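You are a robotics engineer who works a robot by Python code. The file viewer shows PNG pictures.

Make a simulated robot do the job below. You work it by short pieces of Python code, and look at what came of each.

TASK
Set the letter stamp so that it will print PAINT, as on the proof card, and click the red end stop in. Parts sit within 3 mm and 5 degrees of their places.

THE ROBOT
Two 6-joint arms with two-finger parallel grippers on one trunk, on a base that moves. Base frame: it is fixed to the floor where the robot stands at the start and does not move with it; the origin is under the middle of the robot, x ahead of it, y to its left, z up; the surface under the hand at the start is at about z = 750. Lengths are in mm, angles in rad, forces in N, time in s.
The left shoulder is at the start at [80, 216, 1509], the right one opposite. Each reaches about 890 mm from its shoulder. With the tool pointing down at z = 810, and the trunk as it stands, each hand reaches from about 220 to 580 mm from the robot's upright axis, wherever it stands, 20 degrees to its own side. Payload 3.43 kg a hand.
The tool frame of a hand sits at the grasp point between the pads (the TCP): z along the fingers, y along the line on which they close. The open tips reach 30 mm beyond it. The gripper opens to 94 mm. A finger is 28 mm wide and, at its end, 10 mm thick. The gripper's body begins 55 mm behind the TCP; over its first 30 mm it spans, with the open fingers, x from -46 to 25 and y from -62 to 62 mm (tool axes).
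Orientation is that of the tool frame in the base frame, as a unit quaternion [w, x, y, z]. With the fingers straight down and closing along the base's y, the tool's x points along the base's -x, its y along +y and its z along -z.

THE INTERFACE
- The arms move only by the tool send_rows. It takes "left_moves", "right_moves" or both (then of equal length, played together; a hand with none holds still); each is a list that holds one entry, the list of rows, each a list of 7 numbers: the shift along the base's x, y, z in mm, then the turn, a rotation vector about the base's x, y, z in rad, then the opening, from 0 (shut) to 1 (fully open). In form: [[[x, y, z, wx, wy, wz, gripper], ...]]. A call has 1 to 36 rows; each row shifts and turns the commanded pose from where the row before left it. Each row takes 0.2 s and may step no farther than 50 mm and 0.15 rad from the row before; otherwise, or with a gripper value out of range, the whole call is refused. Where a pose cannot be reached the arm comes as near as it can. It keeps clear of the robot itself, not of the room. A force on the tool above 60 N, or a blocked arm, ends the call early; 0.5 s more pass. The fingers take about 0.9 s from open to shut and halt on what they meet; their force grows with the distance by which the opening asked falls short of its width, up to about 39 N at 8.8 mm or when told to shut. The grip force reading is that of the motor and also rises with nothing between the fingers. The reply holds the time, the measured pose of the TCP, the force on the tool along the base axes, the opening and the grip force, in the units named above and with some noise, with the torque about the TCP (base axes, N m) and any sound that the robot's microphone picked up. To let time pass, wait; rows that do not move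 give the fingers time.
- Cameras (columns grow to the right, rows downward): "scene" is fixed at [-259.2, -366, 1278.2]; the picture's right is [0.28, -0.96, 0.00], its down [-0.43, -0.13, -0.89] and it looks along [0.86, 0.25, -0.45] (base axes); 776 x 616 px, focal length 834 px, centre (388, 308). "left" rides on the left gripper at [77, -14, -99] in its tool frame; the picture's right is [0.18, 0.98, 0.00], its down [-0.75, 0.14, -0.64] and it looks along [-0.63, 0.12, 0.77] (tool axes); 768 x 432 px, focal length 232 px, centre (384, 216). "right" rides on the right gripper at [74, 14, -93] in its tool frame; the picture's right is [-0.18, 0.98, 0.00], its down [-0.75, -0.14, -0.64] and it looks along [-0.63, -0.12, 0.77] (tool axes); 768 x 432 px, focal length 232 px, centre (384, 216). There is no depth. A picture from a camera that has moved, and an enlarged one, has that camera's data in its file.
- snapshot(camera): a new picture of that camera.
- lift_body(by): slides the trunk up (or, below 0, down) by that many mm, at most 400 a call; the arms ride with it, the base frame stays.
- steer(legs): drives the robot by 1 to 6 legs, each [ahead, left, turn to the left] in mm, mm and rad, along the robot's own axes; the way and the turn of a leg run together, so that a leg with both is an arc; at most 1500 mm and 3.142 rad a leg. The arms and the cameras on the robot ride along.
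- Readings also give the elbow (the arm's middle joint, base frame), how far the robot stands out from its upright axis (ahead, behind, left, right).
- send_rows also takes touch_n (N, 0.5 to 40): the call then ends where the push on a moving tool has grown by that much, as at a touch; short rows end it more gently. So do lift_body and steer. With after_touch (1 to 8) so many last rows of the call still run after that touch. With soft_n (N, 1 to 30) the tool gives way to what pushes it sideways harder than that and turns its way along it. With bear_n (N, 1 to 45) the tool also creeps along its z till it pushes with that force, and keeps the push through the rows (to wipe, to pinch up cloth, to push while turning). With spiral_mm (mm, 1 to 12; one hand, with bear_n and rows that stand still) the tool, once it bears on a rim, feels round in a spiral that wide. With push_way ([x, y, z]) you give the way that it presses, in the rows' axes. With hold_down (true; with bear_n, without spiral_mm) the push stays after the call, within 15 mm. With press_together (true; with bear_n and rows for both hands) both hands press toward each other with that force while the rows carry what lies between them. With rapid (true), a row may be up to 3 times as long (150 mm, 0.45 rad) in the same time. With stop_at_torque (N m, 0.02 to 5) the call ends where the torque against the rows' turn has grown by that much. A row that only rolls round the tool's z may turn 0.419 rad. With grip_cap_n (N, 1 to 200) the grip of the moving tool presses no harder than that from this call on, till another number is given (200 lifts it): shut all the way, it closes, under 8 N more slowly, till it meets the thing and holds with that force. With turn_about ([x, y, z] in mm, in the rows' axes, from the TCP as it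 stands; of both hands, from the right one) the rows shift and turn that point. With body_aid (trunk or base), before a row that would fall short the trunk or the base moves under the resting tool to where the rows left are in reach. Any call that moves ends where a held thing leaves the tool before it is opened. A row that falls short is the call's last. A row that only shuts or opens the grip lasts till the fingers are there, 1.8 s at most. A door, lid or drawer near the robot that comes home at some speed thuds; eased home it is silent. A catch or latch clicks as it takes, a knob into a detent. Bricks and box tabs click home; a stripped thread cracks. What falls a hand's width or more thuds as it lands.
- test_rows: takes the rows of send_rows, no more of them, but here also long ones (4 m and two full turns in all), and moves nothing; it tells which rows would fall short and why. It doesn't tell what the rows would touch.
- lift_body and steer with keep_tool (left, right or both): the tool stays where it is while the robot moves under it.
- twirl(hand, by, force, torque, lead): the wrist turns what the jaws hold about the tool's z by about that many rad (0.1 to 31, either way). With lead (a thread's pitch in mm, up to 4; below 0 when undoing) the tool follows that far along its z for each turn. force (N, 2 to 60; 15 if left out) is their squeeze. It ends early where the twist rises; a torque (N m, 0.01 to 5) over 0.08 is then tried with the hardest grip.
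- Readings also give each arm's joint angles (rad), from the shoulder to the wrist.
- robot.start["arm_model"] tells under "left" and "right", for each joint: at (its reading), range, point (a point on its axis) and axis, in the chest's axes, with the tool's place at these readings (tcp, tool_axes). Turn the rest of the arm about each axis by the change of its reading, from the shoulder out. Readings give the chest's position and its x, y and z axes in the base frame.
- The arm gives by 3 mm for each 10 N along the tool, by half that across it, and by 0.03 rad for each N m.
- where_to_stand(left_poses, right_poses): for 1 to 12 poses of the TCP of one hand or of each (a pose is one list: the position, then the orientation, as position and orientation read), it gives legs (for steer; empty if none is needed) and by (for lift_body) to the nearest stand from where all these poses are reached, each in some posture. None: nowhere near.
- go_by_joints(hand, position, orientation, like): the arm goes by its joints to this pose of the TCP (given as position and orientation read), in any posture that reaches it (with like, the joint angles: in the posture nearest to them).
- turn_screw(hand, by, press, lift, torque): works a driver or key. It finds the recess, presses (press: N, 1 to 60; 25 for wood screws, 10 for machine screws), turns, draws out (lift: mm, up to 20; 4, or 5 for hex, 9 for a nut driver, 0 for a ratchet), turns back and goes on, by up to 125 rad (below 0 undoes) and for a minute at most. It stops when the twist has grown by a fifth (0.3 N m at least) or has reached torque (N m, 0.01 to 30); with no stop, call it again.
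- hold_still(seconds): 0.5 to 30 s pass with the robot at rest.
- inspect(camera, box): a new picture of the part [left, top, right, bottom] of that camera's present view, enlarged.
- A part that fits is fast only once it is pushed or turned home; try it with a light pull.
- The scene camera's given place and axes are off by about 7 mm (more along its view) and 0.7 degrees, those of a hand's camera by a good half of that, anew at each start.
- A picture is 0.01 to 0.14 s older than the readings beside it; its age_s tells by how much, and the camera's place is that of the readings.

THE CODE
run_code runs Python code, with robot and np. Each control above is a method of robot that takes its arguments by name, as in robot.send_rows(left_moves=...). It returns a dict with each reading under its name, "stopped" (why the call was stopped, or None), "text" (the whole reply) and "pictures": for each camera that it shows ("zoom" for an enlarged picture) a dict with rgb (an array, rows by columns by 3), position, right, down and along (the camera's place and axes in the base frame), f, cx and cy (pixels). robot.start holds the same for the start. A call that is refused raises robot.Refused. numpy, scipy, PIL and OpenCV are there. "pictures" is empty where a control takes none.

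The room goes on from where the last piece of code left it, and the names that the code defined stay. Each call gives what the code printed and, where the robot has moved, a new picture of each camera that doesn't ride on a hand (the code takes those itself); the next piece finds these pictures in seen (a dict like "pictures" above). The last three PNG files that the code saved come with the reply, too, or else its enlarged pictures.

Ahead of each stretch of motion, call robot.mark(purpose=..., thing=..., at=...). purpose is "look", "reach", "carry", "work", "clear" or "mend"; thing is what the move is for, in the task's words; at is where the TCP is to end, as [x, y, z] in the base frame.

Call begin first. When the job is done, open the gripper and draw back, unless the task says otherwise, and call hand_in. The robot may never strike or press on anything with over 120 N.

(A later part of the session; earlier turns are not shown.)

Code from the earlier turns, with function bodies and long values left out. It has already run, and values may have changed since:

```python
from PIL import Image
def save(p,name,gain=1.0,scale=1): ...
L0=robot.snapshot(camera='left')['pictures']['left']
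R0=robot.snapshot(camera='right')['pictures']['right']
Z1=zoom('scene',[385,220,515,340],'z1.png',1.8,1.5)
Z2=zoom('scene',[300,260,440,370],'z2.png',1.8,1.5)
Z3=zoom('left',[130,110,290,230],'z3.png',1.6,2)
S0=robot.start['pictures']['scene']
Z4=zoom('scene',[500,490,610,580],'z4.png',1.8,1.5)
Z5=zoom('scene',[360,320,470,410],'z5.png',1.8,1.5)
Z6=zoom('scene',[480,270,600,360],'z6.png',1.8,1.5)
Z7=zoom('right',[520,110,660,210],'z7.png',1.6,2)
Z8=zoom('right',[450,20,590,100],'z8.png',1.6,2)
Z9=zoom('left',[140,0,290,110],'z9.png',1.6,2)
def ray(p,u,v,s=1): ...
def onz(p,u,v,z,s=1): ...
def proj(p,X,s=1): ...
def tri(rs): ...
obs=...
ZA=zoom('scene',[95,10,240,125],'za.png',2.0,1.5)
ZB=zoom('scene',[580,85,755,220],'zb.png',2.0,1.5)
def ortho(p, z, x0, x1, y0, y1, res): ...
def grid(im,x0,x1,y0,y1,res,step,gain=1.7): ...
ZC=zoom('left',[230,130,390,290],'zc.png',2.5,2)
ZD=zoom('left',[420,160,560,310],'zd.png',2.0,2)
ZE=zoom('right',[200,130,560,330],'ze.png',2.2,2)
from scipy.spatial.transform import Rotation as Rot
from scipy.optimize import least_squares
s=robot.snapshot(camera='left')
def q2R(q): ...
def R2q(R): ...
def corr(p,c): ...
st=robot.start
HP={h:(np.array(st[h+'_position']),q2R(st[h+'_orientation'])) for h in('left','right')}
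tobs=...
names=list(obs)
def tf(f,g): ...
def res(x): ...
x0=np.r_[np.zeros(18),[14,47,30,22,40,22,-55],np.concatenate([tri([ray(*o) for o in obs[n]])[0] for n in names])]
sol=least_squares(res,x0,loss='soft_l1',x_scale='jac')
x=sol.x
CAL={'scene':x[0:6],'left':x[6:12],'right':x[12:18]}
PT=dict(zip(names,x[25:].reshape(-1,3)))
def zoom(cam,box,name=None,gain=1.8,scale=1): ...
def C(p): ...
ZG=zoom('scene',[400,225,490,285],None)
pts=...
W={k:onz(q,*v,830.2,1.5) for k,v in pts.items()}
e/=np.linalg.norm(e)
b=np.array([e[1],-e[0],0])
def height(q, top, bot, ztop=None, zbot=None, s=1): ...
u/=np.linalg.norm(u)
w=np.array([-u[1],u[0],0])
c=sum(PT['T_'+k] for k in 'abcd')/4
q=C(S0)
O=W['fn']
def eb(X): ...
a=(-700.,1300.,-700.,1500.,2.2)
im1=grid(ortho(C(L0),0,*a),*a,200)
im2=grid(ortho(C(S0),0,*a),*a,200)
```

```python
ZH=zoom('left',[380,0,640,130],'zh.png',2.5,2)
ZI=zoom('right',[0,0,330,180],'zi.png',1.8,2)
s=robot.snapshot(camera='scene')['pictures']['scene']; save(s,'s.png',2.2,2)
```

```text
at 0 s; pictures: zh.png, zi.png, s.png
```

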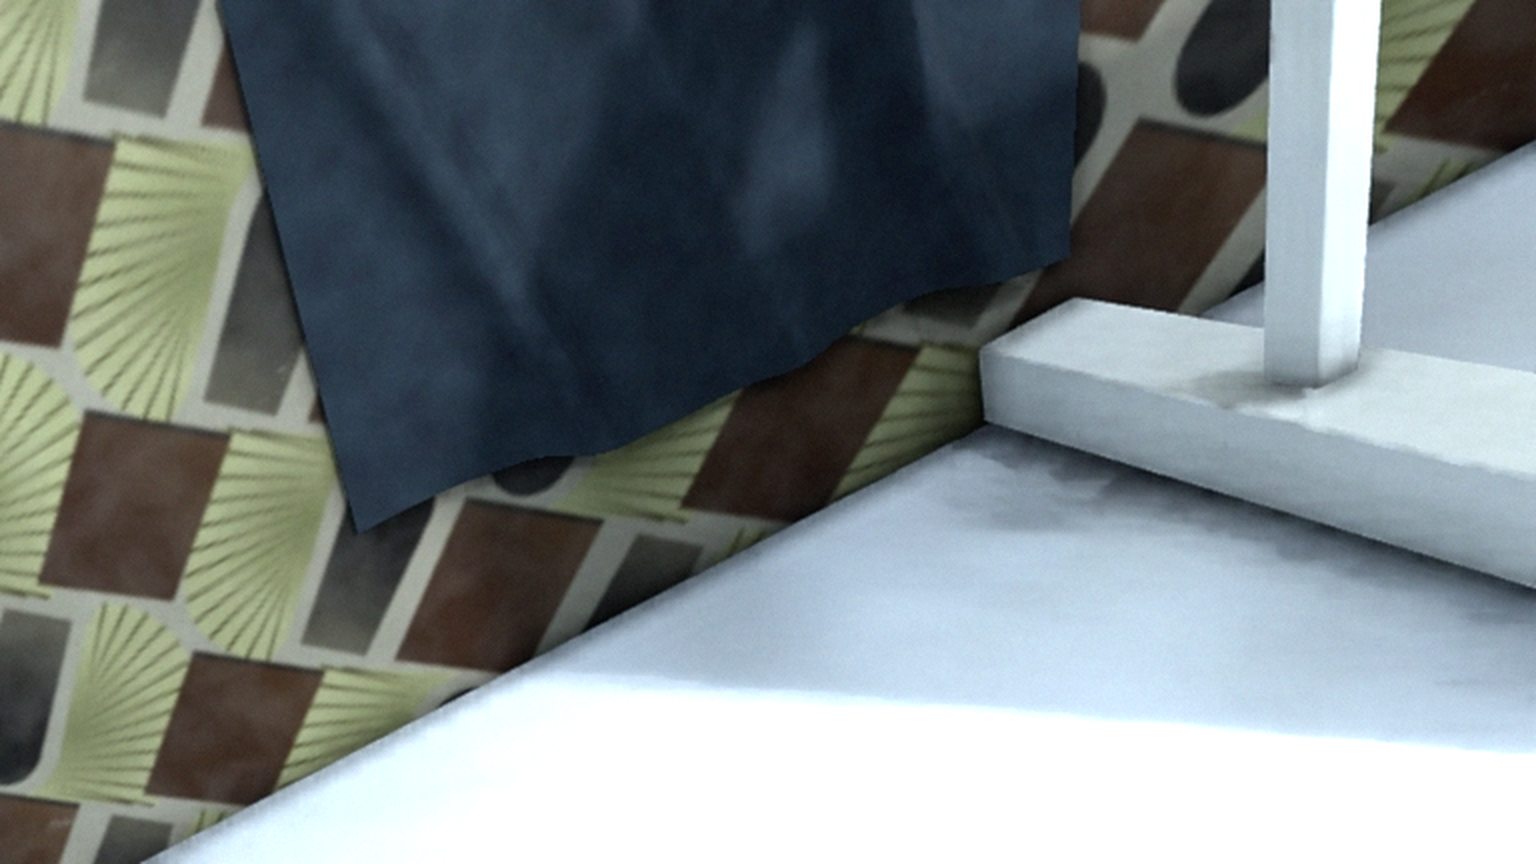

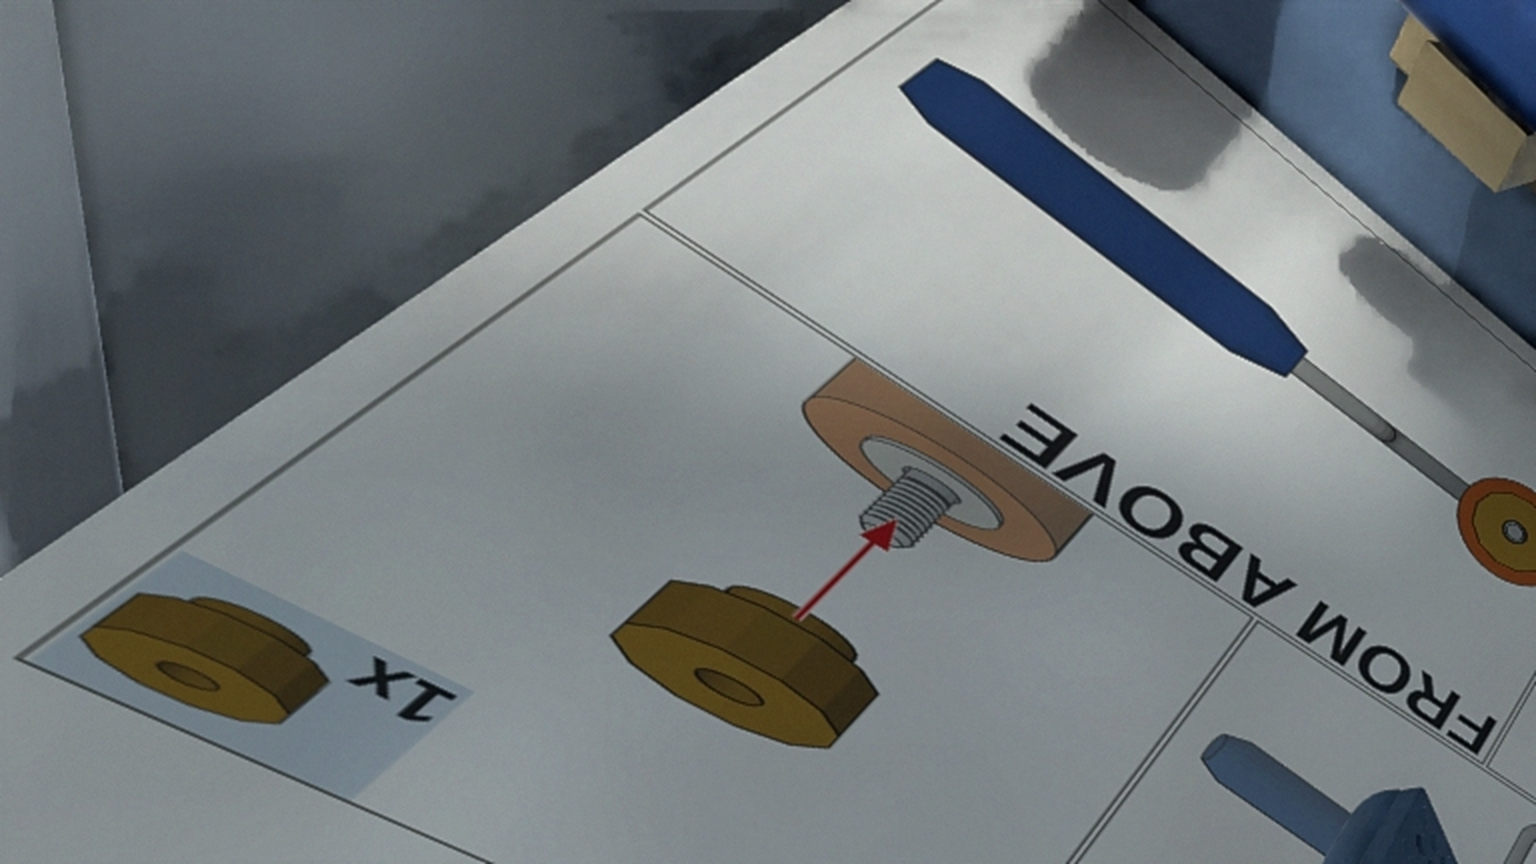

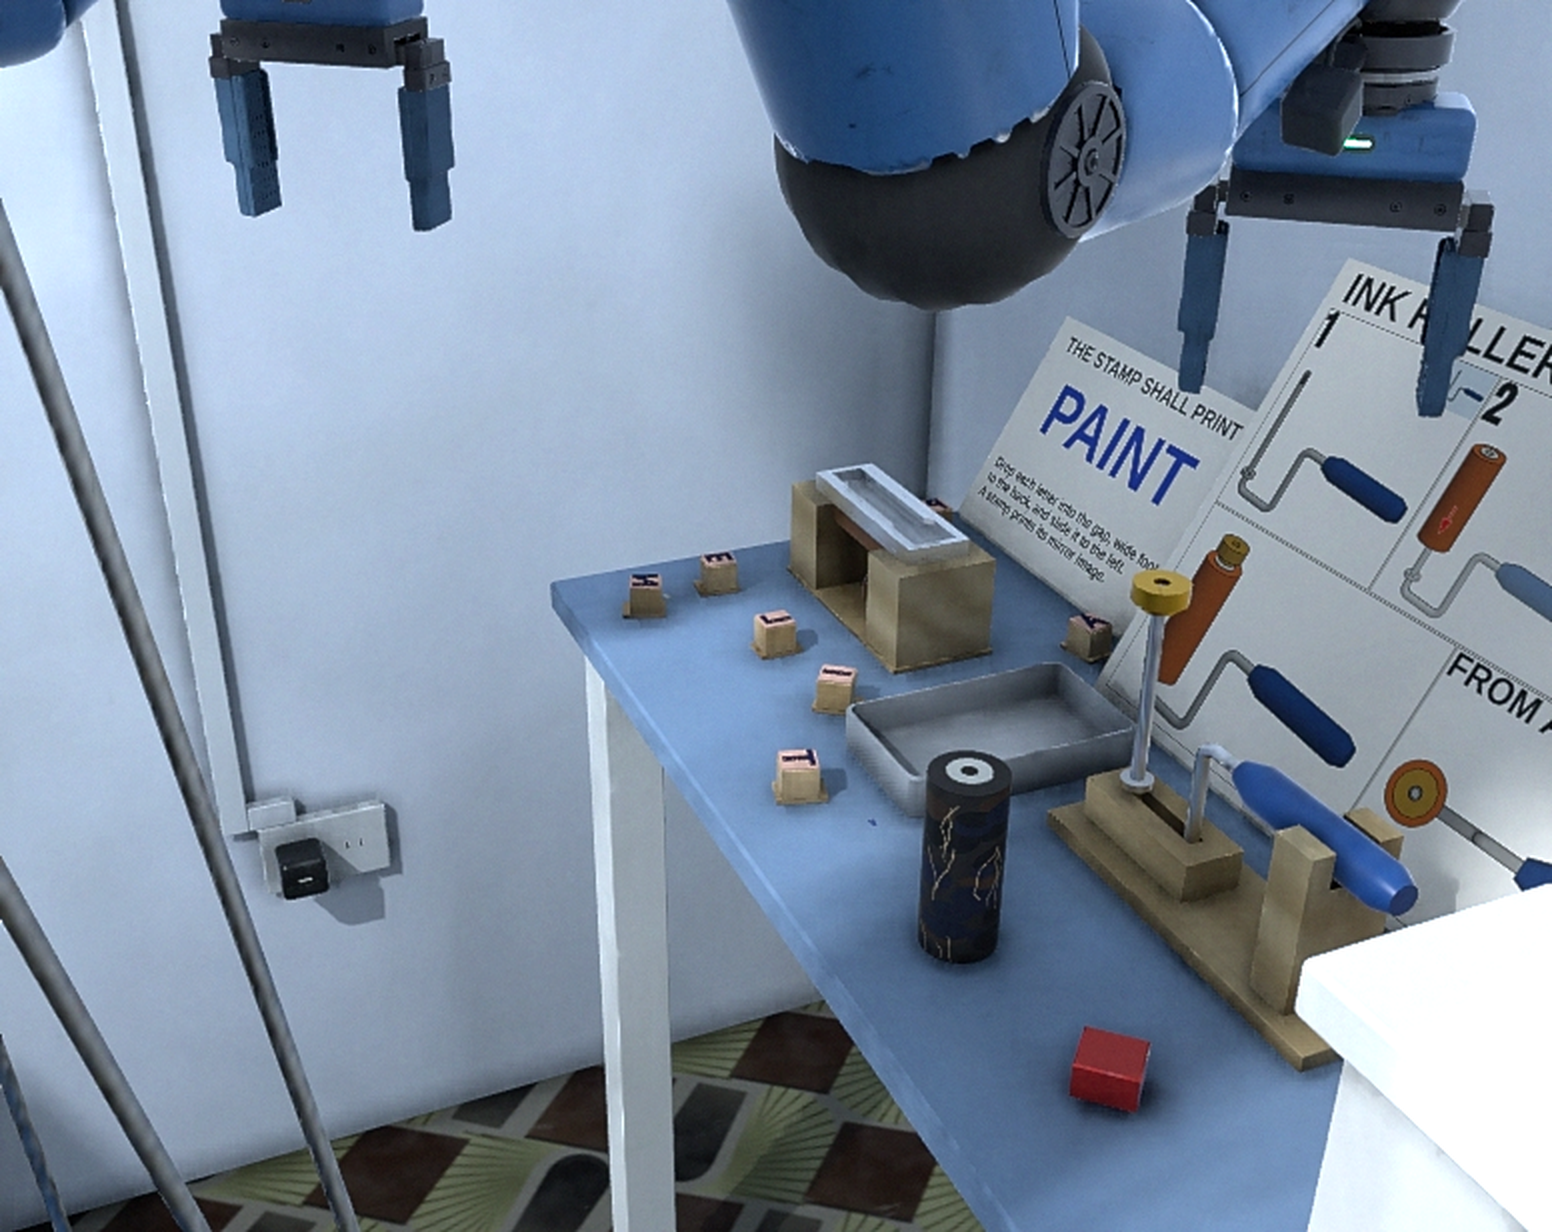

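```python
def ang(v): return np.degrees(np.arctan2(v[1],v[0]))
def dirv(a): return np.array([np.cos(np.radians(a)),np.sin(np.radians(a)),0])
def Rtool(ax,lean=0):
    x=dirv(ax); z=np.array([0,0,-1.]); y=np.cross(z,x)
    return np.stack([x,y,z],1)@Rot.from_rotvec([0,-np.radians(lean),0]).as_matrix()  # lean>0: body leans toward +x (camera side)
print(Rtool(0,15))
q=C(Z2)
N=[onz(q,*p,754,1.5) for p in [(95,402),(274,397),(272,341),(94,346)]]
cN=sum(N)/4; uN=N[0]-N[1]+N[3]-N[2]; uN/=np.linalg.norm(uN)
print('N foot centre',cN,ang(uN),'body',[(onz(q,*p,754,1.5)-cN)@uN for p in [(127,399),(257,396)]])
q=C(Z5); cI=sum(PT['I_'+k] for k in 'abcd')/4; uI=PT['I_b']-PT['I_a']+PT['I_c']-PT['I_d']; uI[2]=0; uI/=np.linalg.norm(uI)
print('I',cI,ang(uI),[(onz(q,*p,754,1.5)-cI)@uI for p in [(490,345),(759,295)]])
print('T',c,ang(u))
cA=sum(PT['A_'+k] for k in 'abcd')/4; uA=PT['A_c']-PT['A_b']+PT['A_d']-PT['A_a']; print('A',cA,ang(uA))
q=C(S0)
o,d=ray(q,934,400,2); t=(510-(o-O)@e)/(d@e); print('room corner',eb(o+t*d))
o,d=ray(C(ZI),88,245,2)
for bb in (250,300,350): t=(bb-(o-O)@b)/(d@b); print('cab back',eb(o+t*d))
for ee in(-480,-520,-560):
    o,d=ray(q,1303,962,2); t=(ee-(o-O)@e)/(d@e); print('cab corner',eb(o+t*d))
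t=tri([ray(C(Z5),675,345,1.5),ray(C(Z9),562,495,2)]);print('tray',t,eb(t[0]))
zt=t[0][2]
print([eb(onz(q,*p,zt,2)) for p in [(846,708),(1062,662),(1150,735),(912,790)]])
q=C(ZB)
for p in [(216,160),(990,218),(1010,55),(240,5),(1028,10)]:
    o,d=ray(q,*p,1.5); t=(509.7-24-o[0])/d[0]; print('rail',o+t*d-HP['right'][0])
gap=O+20*e+21.8*b; far=O+120*e+21.8*b
poses=[(c,791,202.7),(gap,880,219.7),(far,885,219.7),(cN,791,197),(gap,880,39.7),(cI,791,3),(cA,791,140),(np.array([886,-165,0]),791,130),(np.array([327,-355,0]),788,-4)]
PL=[[p[0],p[1],z]+R2q(Rtool(a)) for p,z,a in poses]
print(robot.where_to_stand(right_poses=[[float(v) for v in p] for p in PL])['text'])
print(robot.where_to_stand(left_poses=[[float(v) for v in p] for p in PL])['text'])
```

```text
[[ 0.97  0.   -0.26]
 [ 0.   -1.    0.  ]
 [-0.26  0.   -0.97]]
N foot centre [698.04   0.99 754.  ] 110.51594090188351 body [np.float64(9.361890395829585), np.float64(-11.915982457041892)]
I [ 612.35 -156.96  774.1 ] -87.09530658631965 [np.float64(-13.288582564707916), np.float64(15.932576449135286)]
T [ 510.66 -160.33  774.3 ] -67.03693604976228
A [ 727.43 -298.69  774.65] 50.236458652576694
room corner [510.   300.15 717.44]
cab back [-589.58  250.    868.81]
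cab back [-641.63  300.    813.37]
cab back [-693.68  350.    757.93]
cab corner [-480.    -93.58  890.38]
cab corner [-520.   -134.42  933.2 ]
cab corner [-560.   -175.25  976.03]
tray (array([ 571.55, -174.66,  776.99]), [0.9, 0.9]) [-79.63 -78.42 776.99]
[array([-80.7 , -81.07, 776.99]), array([-82.01,  66.99, 776.99]), array([-176.02,   66.89,  776.99]), array([-173.67,  -86.04,  776.99])]
rail [-24.   47.   55.6]
rail [-24.   -47.71  55.47]
rail [-24.   -46.33  75.68]
rail [-24.    46.55  75.5 ]
rail [-24.   -47.38  81.27]
legs: None
by: None
legs: None
by: None
at 0 s; pictures: scene
```

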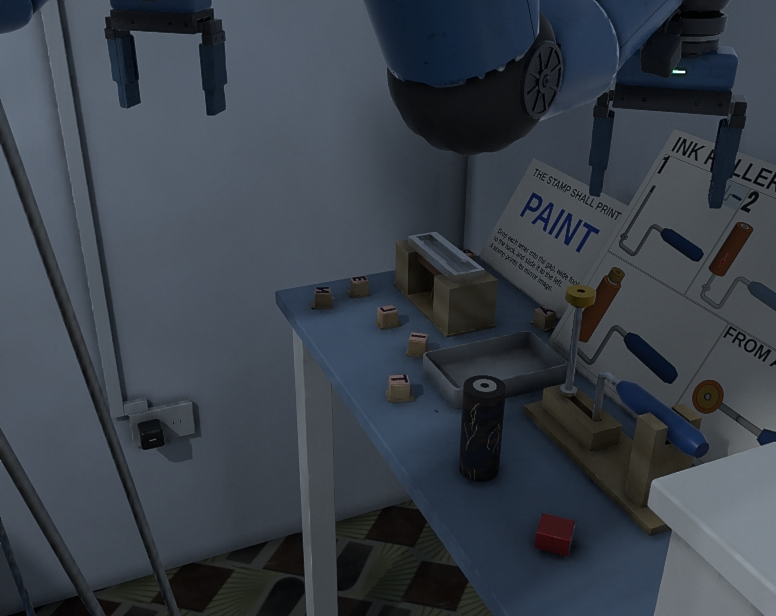

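```python
PL=[[float(v) for v in p] for p in PL]
for sub in ([0,1,2],[0,1,2,3,4,5],[4,6],[4,7],[7],[4,8],[0,1,2,3,4,5,6,8],[0,1,2,3,4,5,6,7]):
    for h in('right','left'):
        r=robot.where_to_stand(**{h+'_poses':[PL[i] for i in sub]}); print(sub,h,r['text'].replace('\n',' '))
```

```text
[0, 1, 2] right legs: [[300.0, 0.0, 0.0]] by: -100.0
[0, 1, 2] left legs: [[300.0, 0.0, 0.0], [0.0, 0.0, -0.524]] by: -100.0
[0, 1, 2, 3, 4, 5] right legs: [[300.0, 75.0, 0.0]] by: -100.0
[0, 1, 2, 3, 4, 5] left legs: [[300.0, 0.0, 0.0], [0.0, 0.0, -0.524]] by: -100.0
[4, 6] right legs: [[300.0, 0.0, 0.0]] by: -100.0
[4, 6] left legs: [[300.0, 0.0, 0.0], [0.0, 0.0, -1.047]] by: -100.0
[4, 7] right legs: [[375.0, 150.0, 0.0]] by: -100.0
[4, 7] left legs: [[300.0, 0.0, 0.0], [0.0, 0.0, -1.047]] by: -100.0
[7] right legs: [[300.0, 75.0, 0.0]] by: -300.0
[7] left legs: [[300.0, 0.0, 0.0], [0.0, 0.0, -0.524]] by: -300.0
[4, 8] right legs: [[300.0, 0.0, 0.0]] by: 0.0
[4, 8] left legs: [[75.0, 0.0, 0.0], [0.0, 0.0, -1.047]] by: -200.0
[0, 1, 2, 3, 4, 5, 6, 8] right legs: [[75.0, 75.0, 0.0], [0.0, 0.0, 0.524]] by: -200.0
[0, 1, 2, 3, 4, 5, 6, 8] left legs: [[75.0, 0.0, 0.0], [0.0, 0.0, -1.047]] by: -200.0
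[0, 1, 2, 3, 4, 5, 6, 7] right legs: [[300.0, 0.0, 0.0], [0.0, 0.0, 0.262]] by: -100.0
[0, 1, 2, 3, 4, 5, 6, 7] left legs: None by: None
at 0 s; pictures: scene
```

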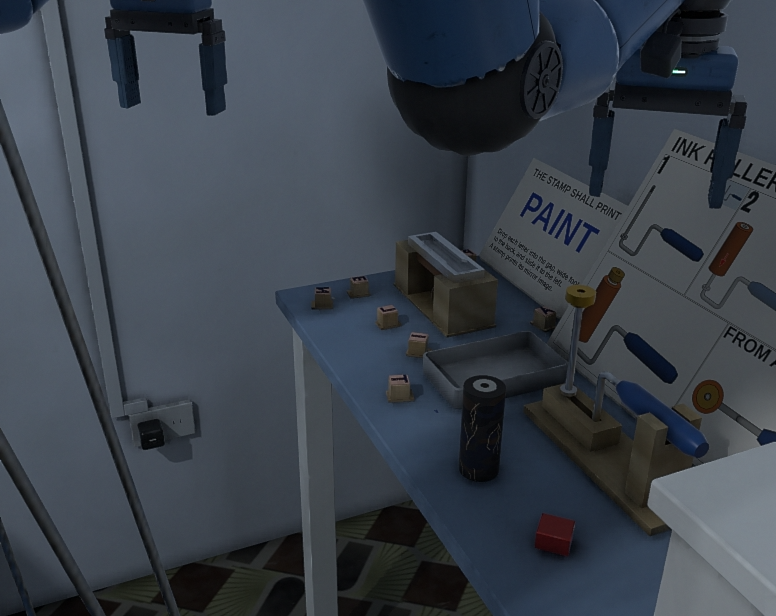

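```python
AM=robot.start['arm_model']
def fk(h,qj):
    m=AM[h]; T=np.eye(4); pts=[]
    for i in range(7):
        a=np.array(m['axis'][i]); p=np.array(m['point'][i]); pts.append((T@np.r_[p,1])[:3])
        if not a.any(): continue
        Ri=Rot.from_rotvec(a/np.linalg.norm(a)*(qj[i]-m['at'][i])).as_matrix(); Ti=np.eye(4); Ti[:3,:3]=Ri; Ti[:3,3]=p-Ri@p; T=T@Ti
    return (T@np.r_[m['tcp'],1])[:3], T[:3,:3]@np.array(m['tool_axes']).T, pts
def ik(h,P,R,cp,cR,q0=None):
    p=cR.T@(P-cp); Rr=cR.T@R; m=AM[h]; idx=[0,1,3,4,5,6]
    lo=np.array(m['range'])[idx,0]; hi=np.array(m['range'])[idx,1]
    def full(v): qj=np.zeros(7); qj[idx]=v; return qj
    def f(v):
        a,B,_=fk(h,full(v)); return np.r_[a-p,300*Rot.from_matrix(B@Rr.T).as_rotvec()]
    s=least_squares(f,np.clip(np.array(m['at'] if q0 is None else q0)[idx],lo+1e-3,hi-1e-3),bounds=(lo,hi))
    return full(s.x),np.linalg.norm(s.fun)
cT=c.copy(); aT=ang(u); cP=np.array([886.3,-165.4,774.4]); cS=np.array([327,-355,768.])
Rz=lambda a:Rot.from_euler('z',a,degrees=True).as_matrix()
tests=[('T',cT,791,202.7,0),('Tup',cT,880,210,0),('gap',gap,885,219.7,0),('far',far,895,219.7,0),('N',cN,791,200,0),('Nup',cN,880,170,0),('gap',gap,885,39.7,0),('I',cI,791,3,0),('Iup',cI,880,10,0),('A',cA,791,140,12),('P',cP,791,130,0),('P',cP,791,130,10),('S',cS,788,-4,0),('Sup',cS,900,0,0),('mid',np.array([480,-230,0]),900,20,0)]
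for stand in [(280,160,-8,1355)]:
    cp=np.array([stand[0],stand[1],stand[3]]); cR=Rz(stand[2]); qq=None
    for n,p,z,a,l in tests:
        qq,err=ik('right',np.array([p[0],p[1],z]),Rtool(a,l),cp,cR,qq); print(n,qq,round(err,1),eb(cp+cR@fk('right',qq)[2][3]))
```

```text
T [ 0.35 -0.42  0.    2.07  0.   -1.65 -0.88] 0.0 [-239.9 -423.3 1009.2]
Tup [ 0.35 -0.39  0.    2.33  0.   -1.94 -1.01] 0.0 [-236.22 -414.44 1006.18]
gap [ 0.17  0.16  0.    1.8   0.   -1.96 -1.  ] 0.0 [-145.19 -237.92 1003.55]
far [-0.01  0.33  0.    1.59  0.   -1.92 -0.82] 0.0 [ -91.66 -205.72 1024.85]
N [-0.32  0.05  0.    1.64  0.   -1.69 -0.17] 0.0 [-148.17 -290.76  995.15]
Nup [-0.32  0.08  0.    1.88  0.   -1.97  0.35] 0.0 [-137.5  -284.7   997.25]
gap [ 0.17  0.16  0.    1.8   0.   -1.96  2.14] 0.0 [-145.22 -237.95 1003.54]
I [ 0.18 -0.16  0.    1.86  0.   -1.7   2.77] 0.0 [-207.71 -336.31  991.57]
Iup [ 0.18 -0.12  0.    2.11  0.   -1.99  2.65] 0.0 [-200.18 -324.39  991.01]
A [ 0.37  0.18  0.    1.47 -0.04 -1.44  0.18] 0.0 [-160.24 -223.83 1005.19]
P [ 0.04  0.72  0.    0.61  0.   -1.33  0.69] 0.0 [ -24.45 -114.03 1107.13]
P [-0.    0.58  0.    0.85 -0.12 -1.31  0.76] 0.0 [ -40.79 -148.5  1072.77]
S [ 1.44 -0.18  0.    1.87 -0.   -1.69  1.63] 0.0 [-177.29 -340.46  992.11]
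Sup [ 1.44 -0.14  0.    2.17 -0.   -2.01  1.56] 9.2 [-186.13 -329.94  991.26]
mid [ 0.69 -0.33  0.    2.34 -0.   -2.01  1.96] 3.1 [-200.01 -398.68  999.97]
at 0 s; pictures: none, as the robot has not moved
```

```python
last=None
def show(r,h='right'):
    global last; last=r
    P=np.array(r[h+'_position']); R=q2R(r[h+'_orientation'])
    print('t',r['time'],'stopped',r['stopped'],'P',P,'eb',eb(P),'yaw %.2f'%ang(R[:,0]),'z',np.round(R[:,2],3).tolist(),'F',r[h+'_contact_force'],'M',r[h+'_moment'],'grip',r[h+'_grip_width'],r[h+'_finger_force'])
    known=('time','left_','right_','trunk','robot x','stands','chest')
    for l in r['text'].split('\n'):
        if not l.startswith(known): print('  >>',l)
v=Rz(4)@np.array([280,160,0.])
robot.mark(purpose='reach',thing='letter T',at=[729,-307,1046])
r=robot.steer(legs=[[float(v[0]),float(v[1]),float(np.radians(-8))]]); show(r); print(r['text'])
def snap(cam,name=None,gain=1.6,scale=2):
    p=robot.snapshot(camera=cam)['pictures'][cam]; p['cam']=cam
    if name: save(p,name,gain,scale)
    return p
R1=snap('right','r1.png'); L1=snap('left','l1.png'); r1=r
```

```text
t 3.4 stopped None P [ 729.3 -307.3 1046.5] eb [ -42.85  124.38 1046.5 ] yaw 172.09 z [0.0, 0.0, -1.0] F [0.4, 0.0, -1.0] M [-0.01, -0.02, 0.01] grip 94.3 0.2
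time: 3.4
left_position: [844.2, 196.7, 1079.3]
left_orientation: [0.0, 0.07, 0.998, 0.0]
left_contact_force: [0.0, 0.9, 0.0]
left_moment: [0.0, -0.02, 0.0]
left_grip_width: 93.9
left_finger_force: 0.1
left_joint angles: [-0.211, 0.414, 0.0, 1.566, 0.0, -1.977, 0.211]
left_elbow: [557.9, 301.9, 1193.1]
right_position: [729.3, -307.3, 1046.5]
right_orientation: [0.0, 0.069, 0.998, 0.0]
right_contact_force: [0.4, 0.0, -1.0]
right_moment: [-0.01, -0.02, 0.01]
right_grip_width: 94.3
right_finger_force: 0.2
right_joint angles: [0.408, 0.342, 0.0, 1.573, 0.0, -1.913, -0.408]
right_elbow: [462.3, -143.1, 1178.9]
trunk travel left (down, up): [-840.0, 0.0]
robot x, y, heading: [278.2, 164.5, -0.138]
stands out: [600.0, 356.0, 357.0, 464.0]
chest position: [279.0, 161.4, 1507.7]
chest axes: [[0.9902, -0.1395, 0.0006], [0.1395, 0.9902, 0.0007], [-0.0007, -0.0006, 1.0]]
at 3 s; pictures: scene, r1.png, l1.png
```

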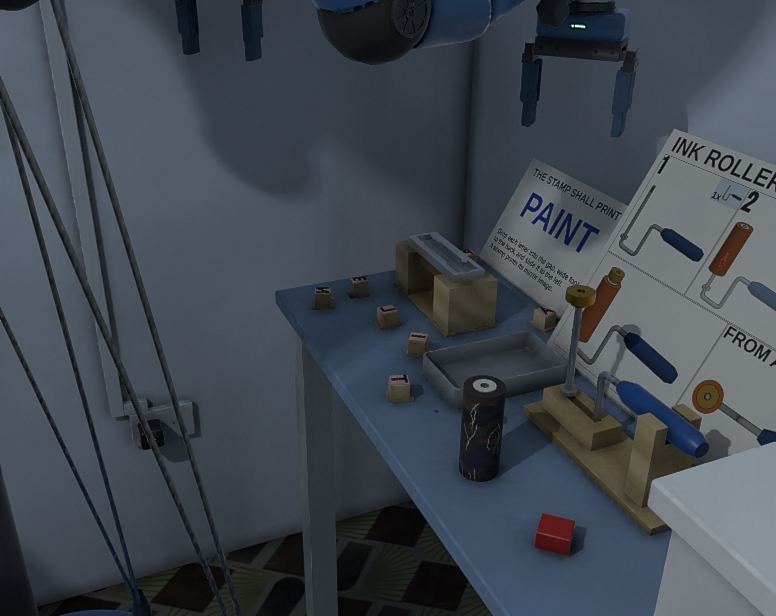

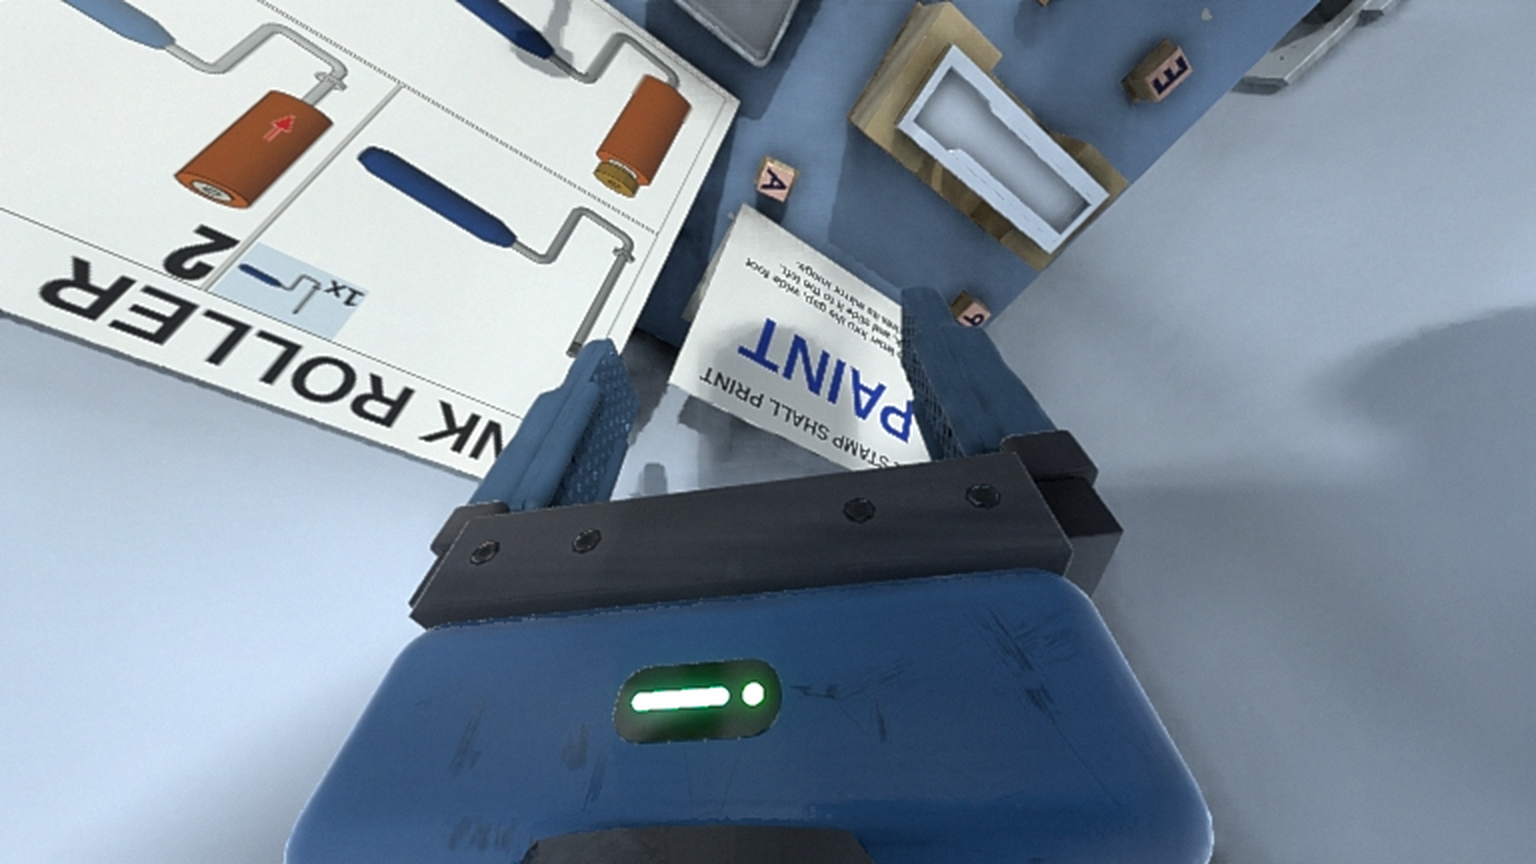

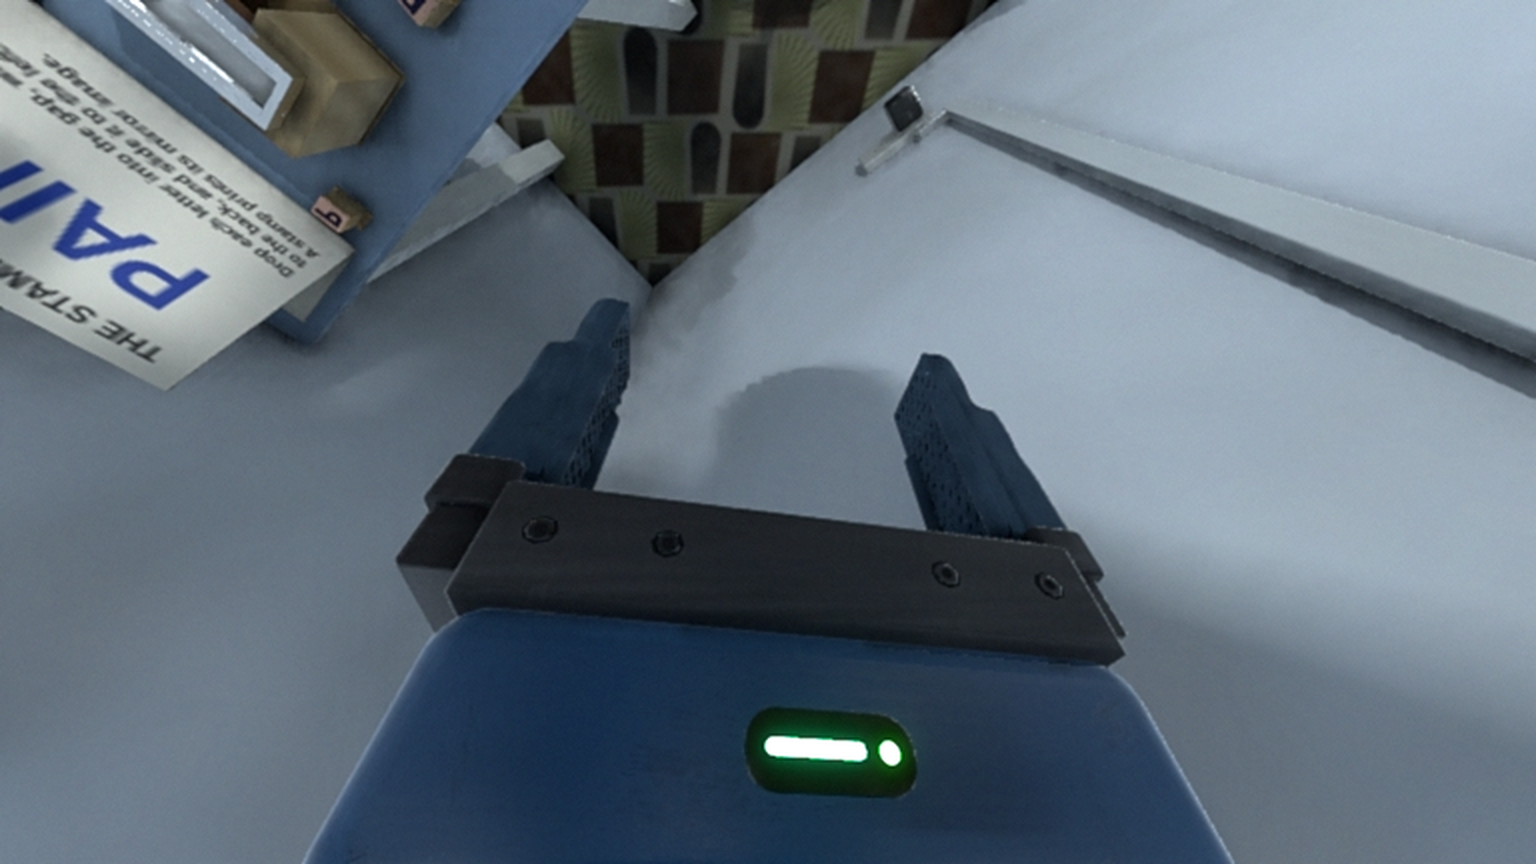

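```python
Y1=zoom('right',[420,10,580,135],'y1.png',1.4,2)
Y2=zoom('right',[320,40,510,170],'y2.png',1.5,2)
Y3=zoom('left',[90,25,230,130],'y3.png',1.8,2)
Y4=zoom('right',[425,120,553,192]); Y5=zoom('right',[324,54,452,126]); Y6=zoom('scene',[510,30,645,140])
for k in('st_front_near','st_back_near','gap_fn','gap_bn'): print(k,proj(C(Y1),PT[k],2))
```

```text
st_front_near [607.24  81.79]
st_back_near [413.2  365.75]
gap_fn [600.39 152.  ]
gap_bn [464.31 344.71]
at 3 s; pictures: y1.png, y2.png, y3.png
```

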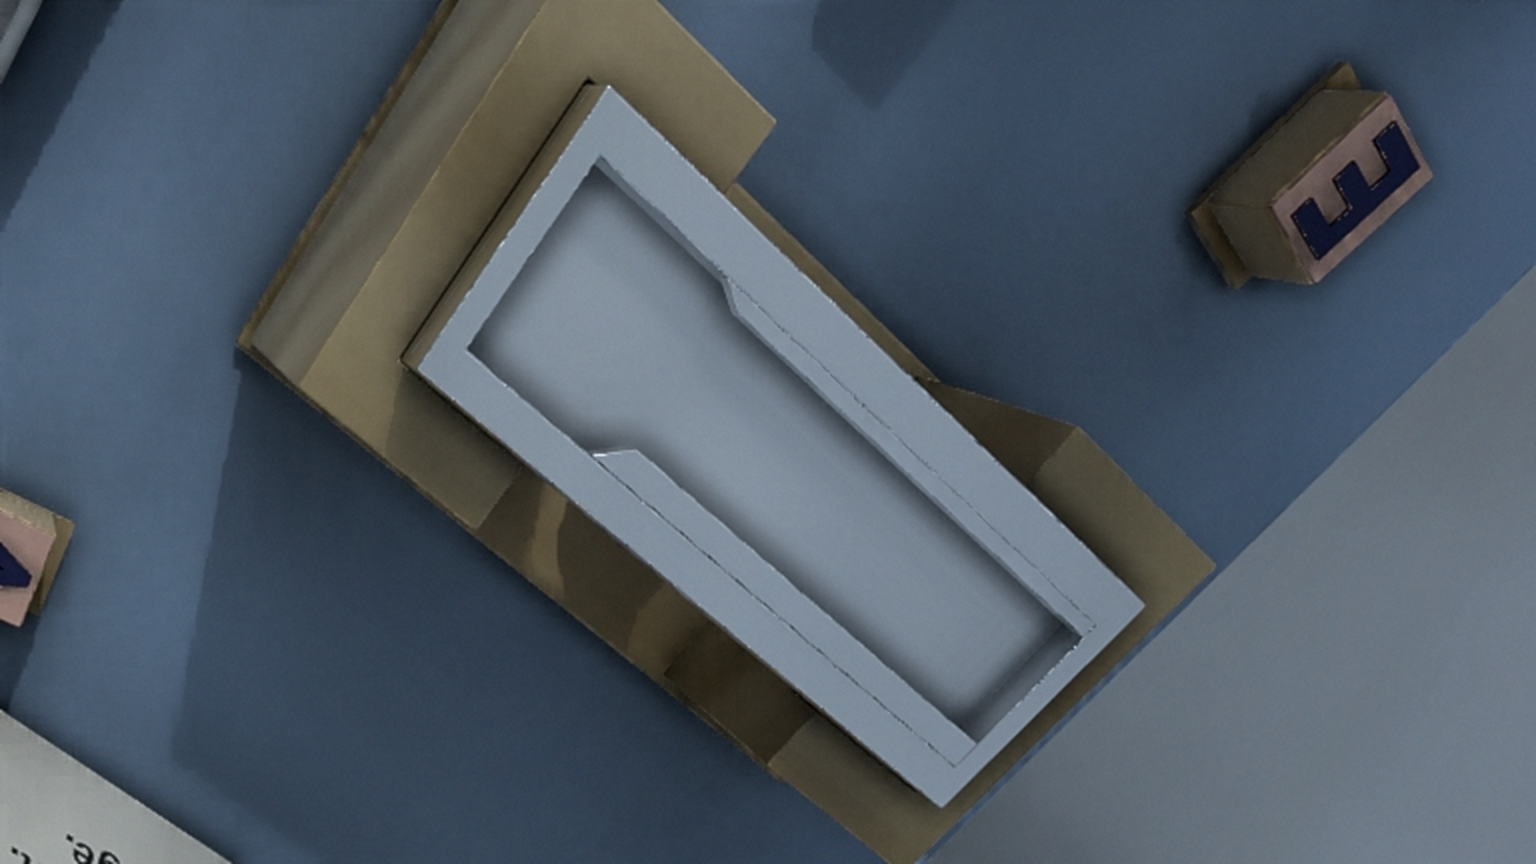

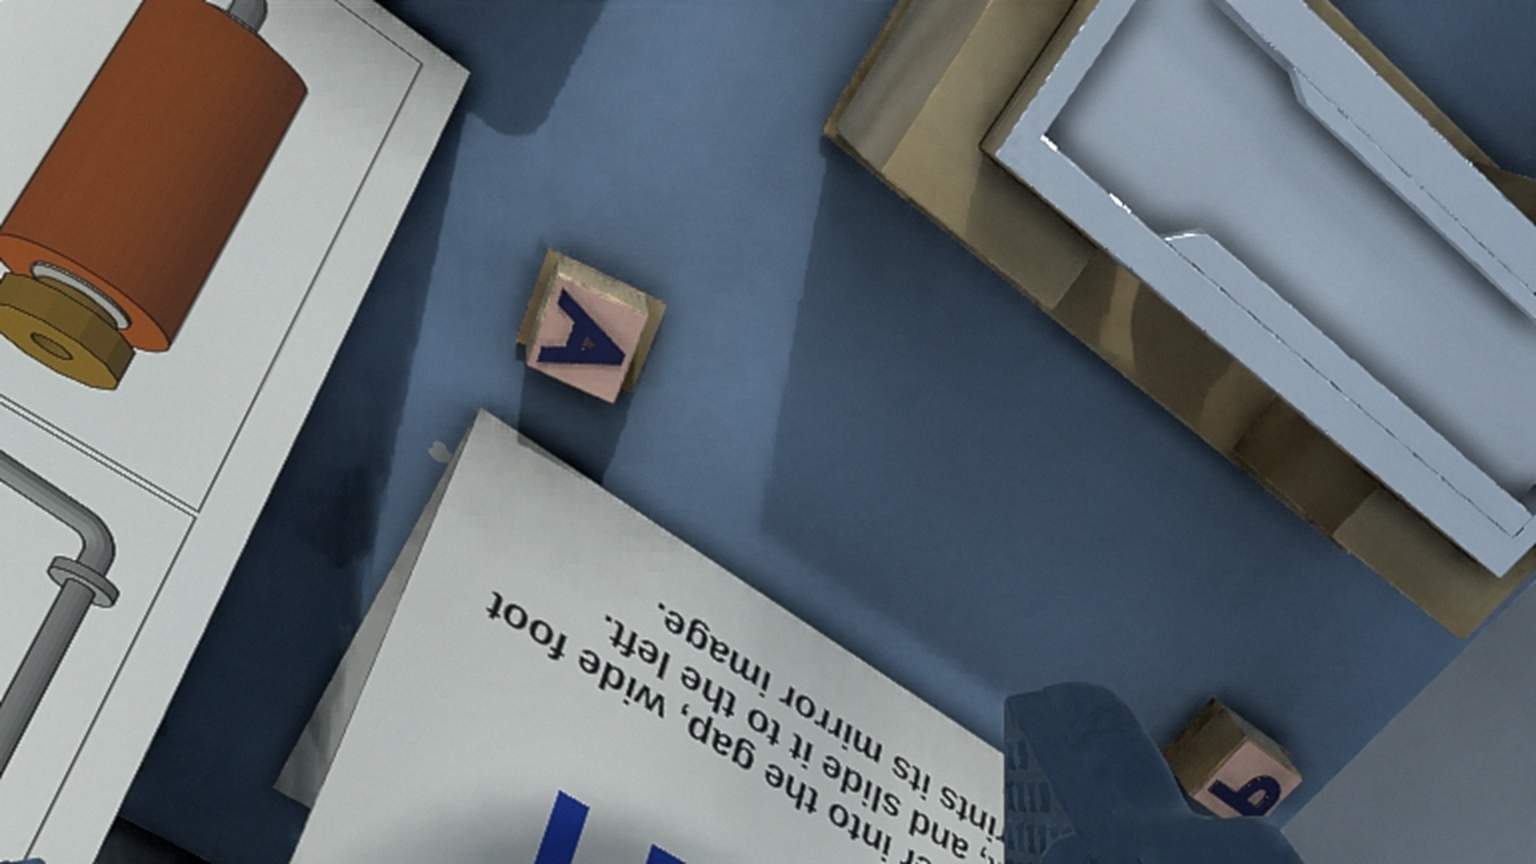

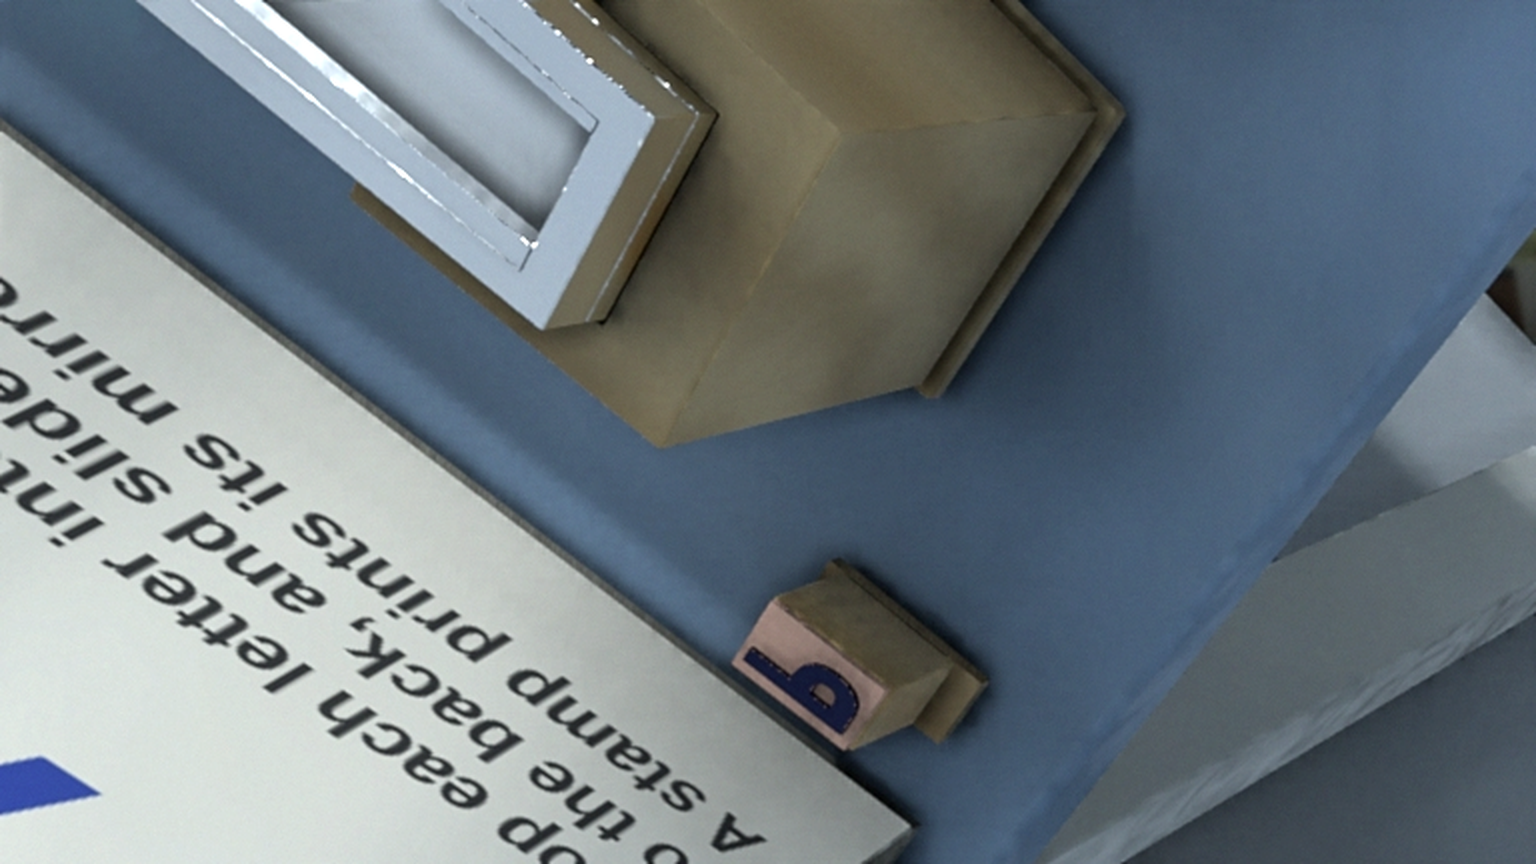

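```python
save(Y4,'y4.png',1.8,2);save(Y5,'y5.png',1.5,2);save(Y6,'y6.png',2,1.5)
```

```text
at 3 s; pictures: y4.png, y5.png, y6.png
```

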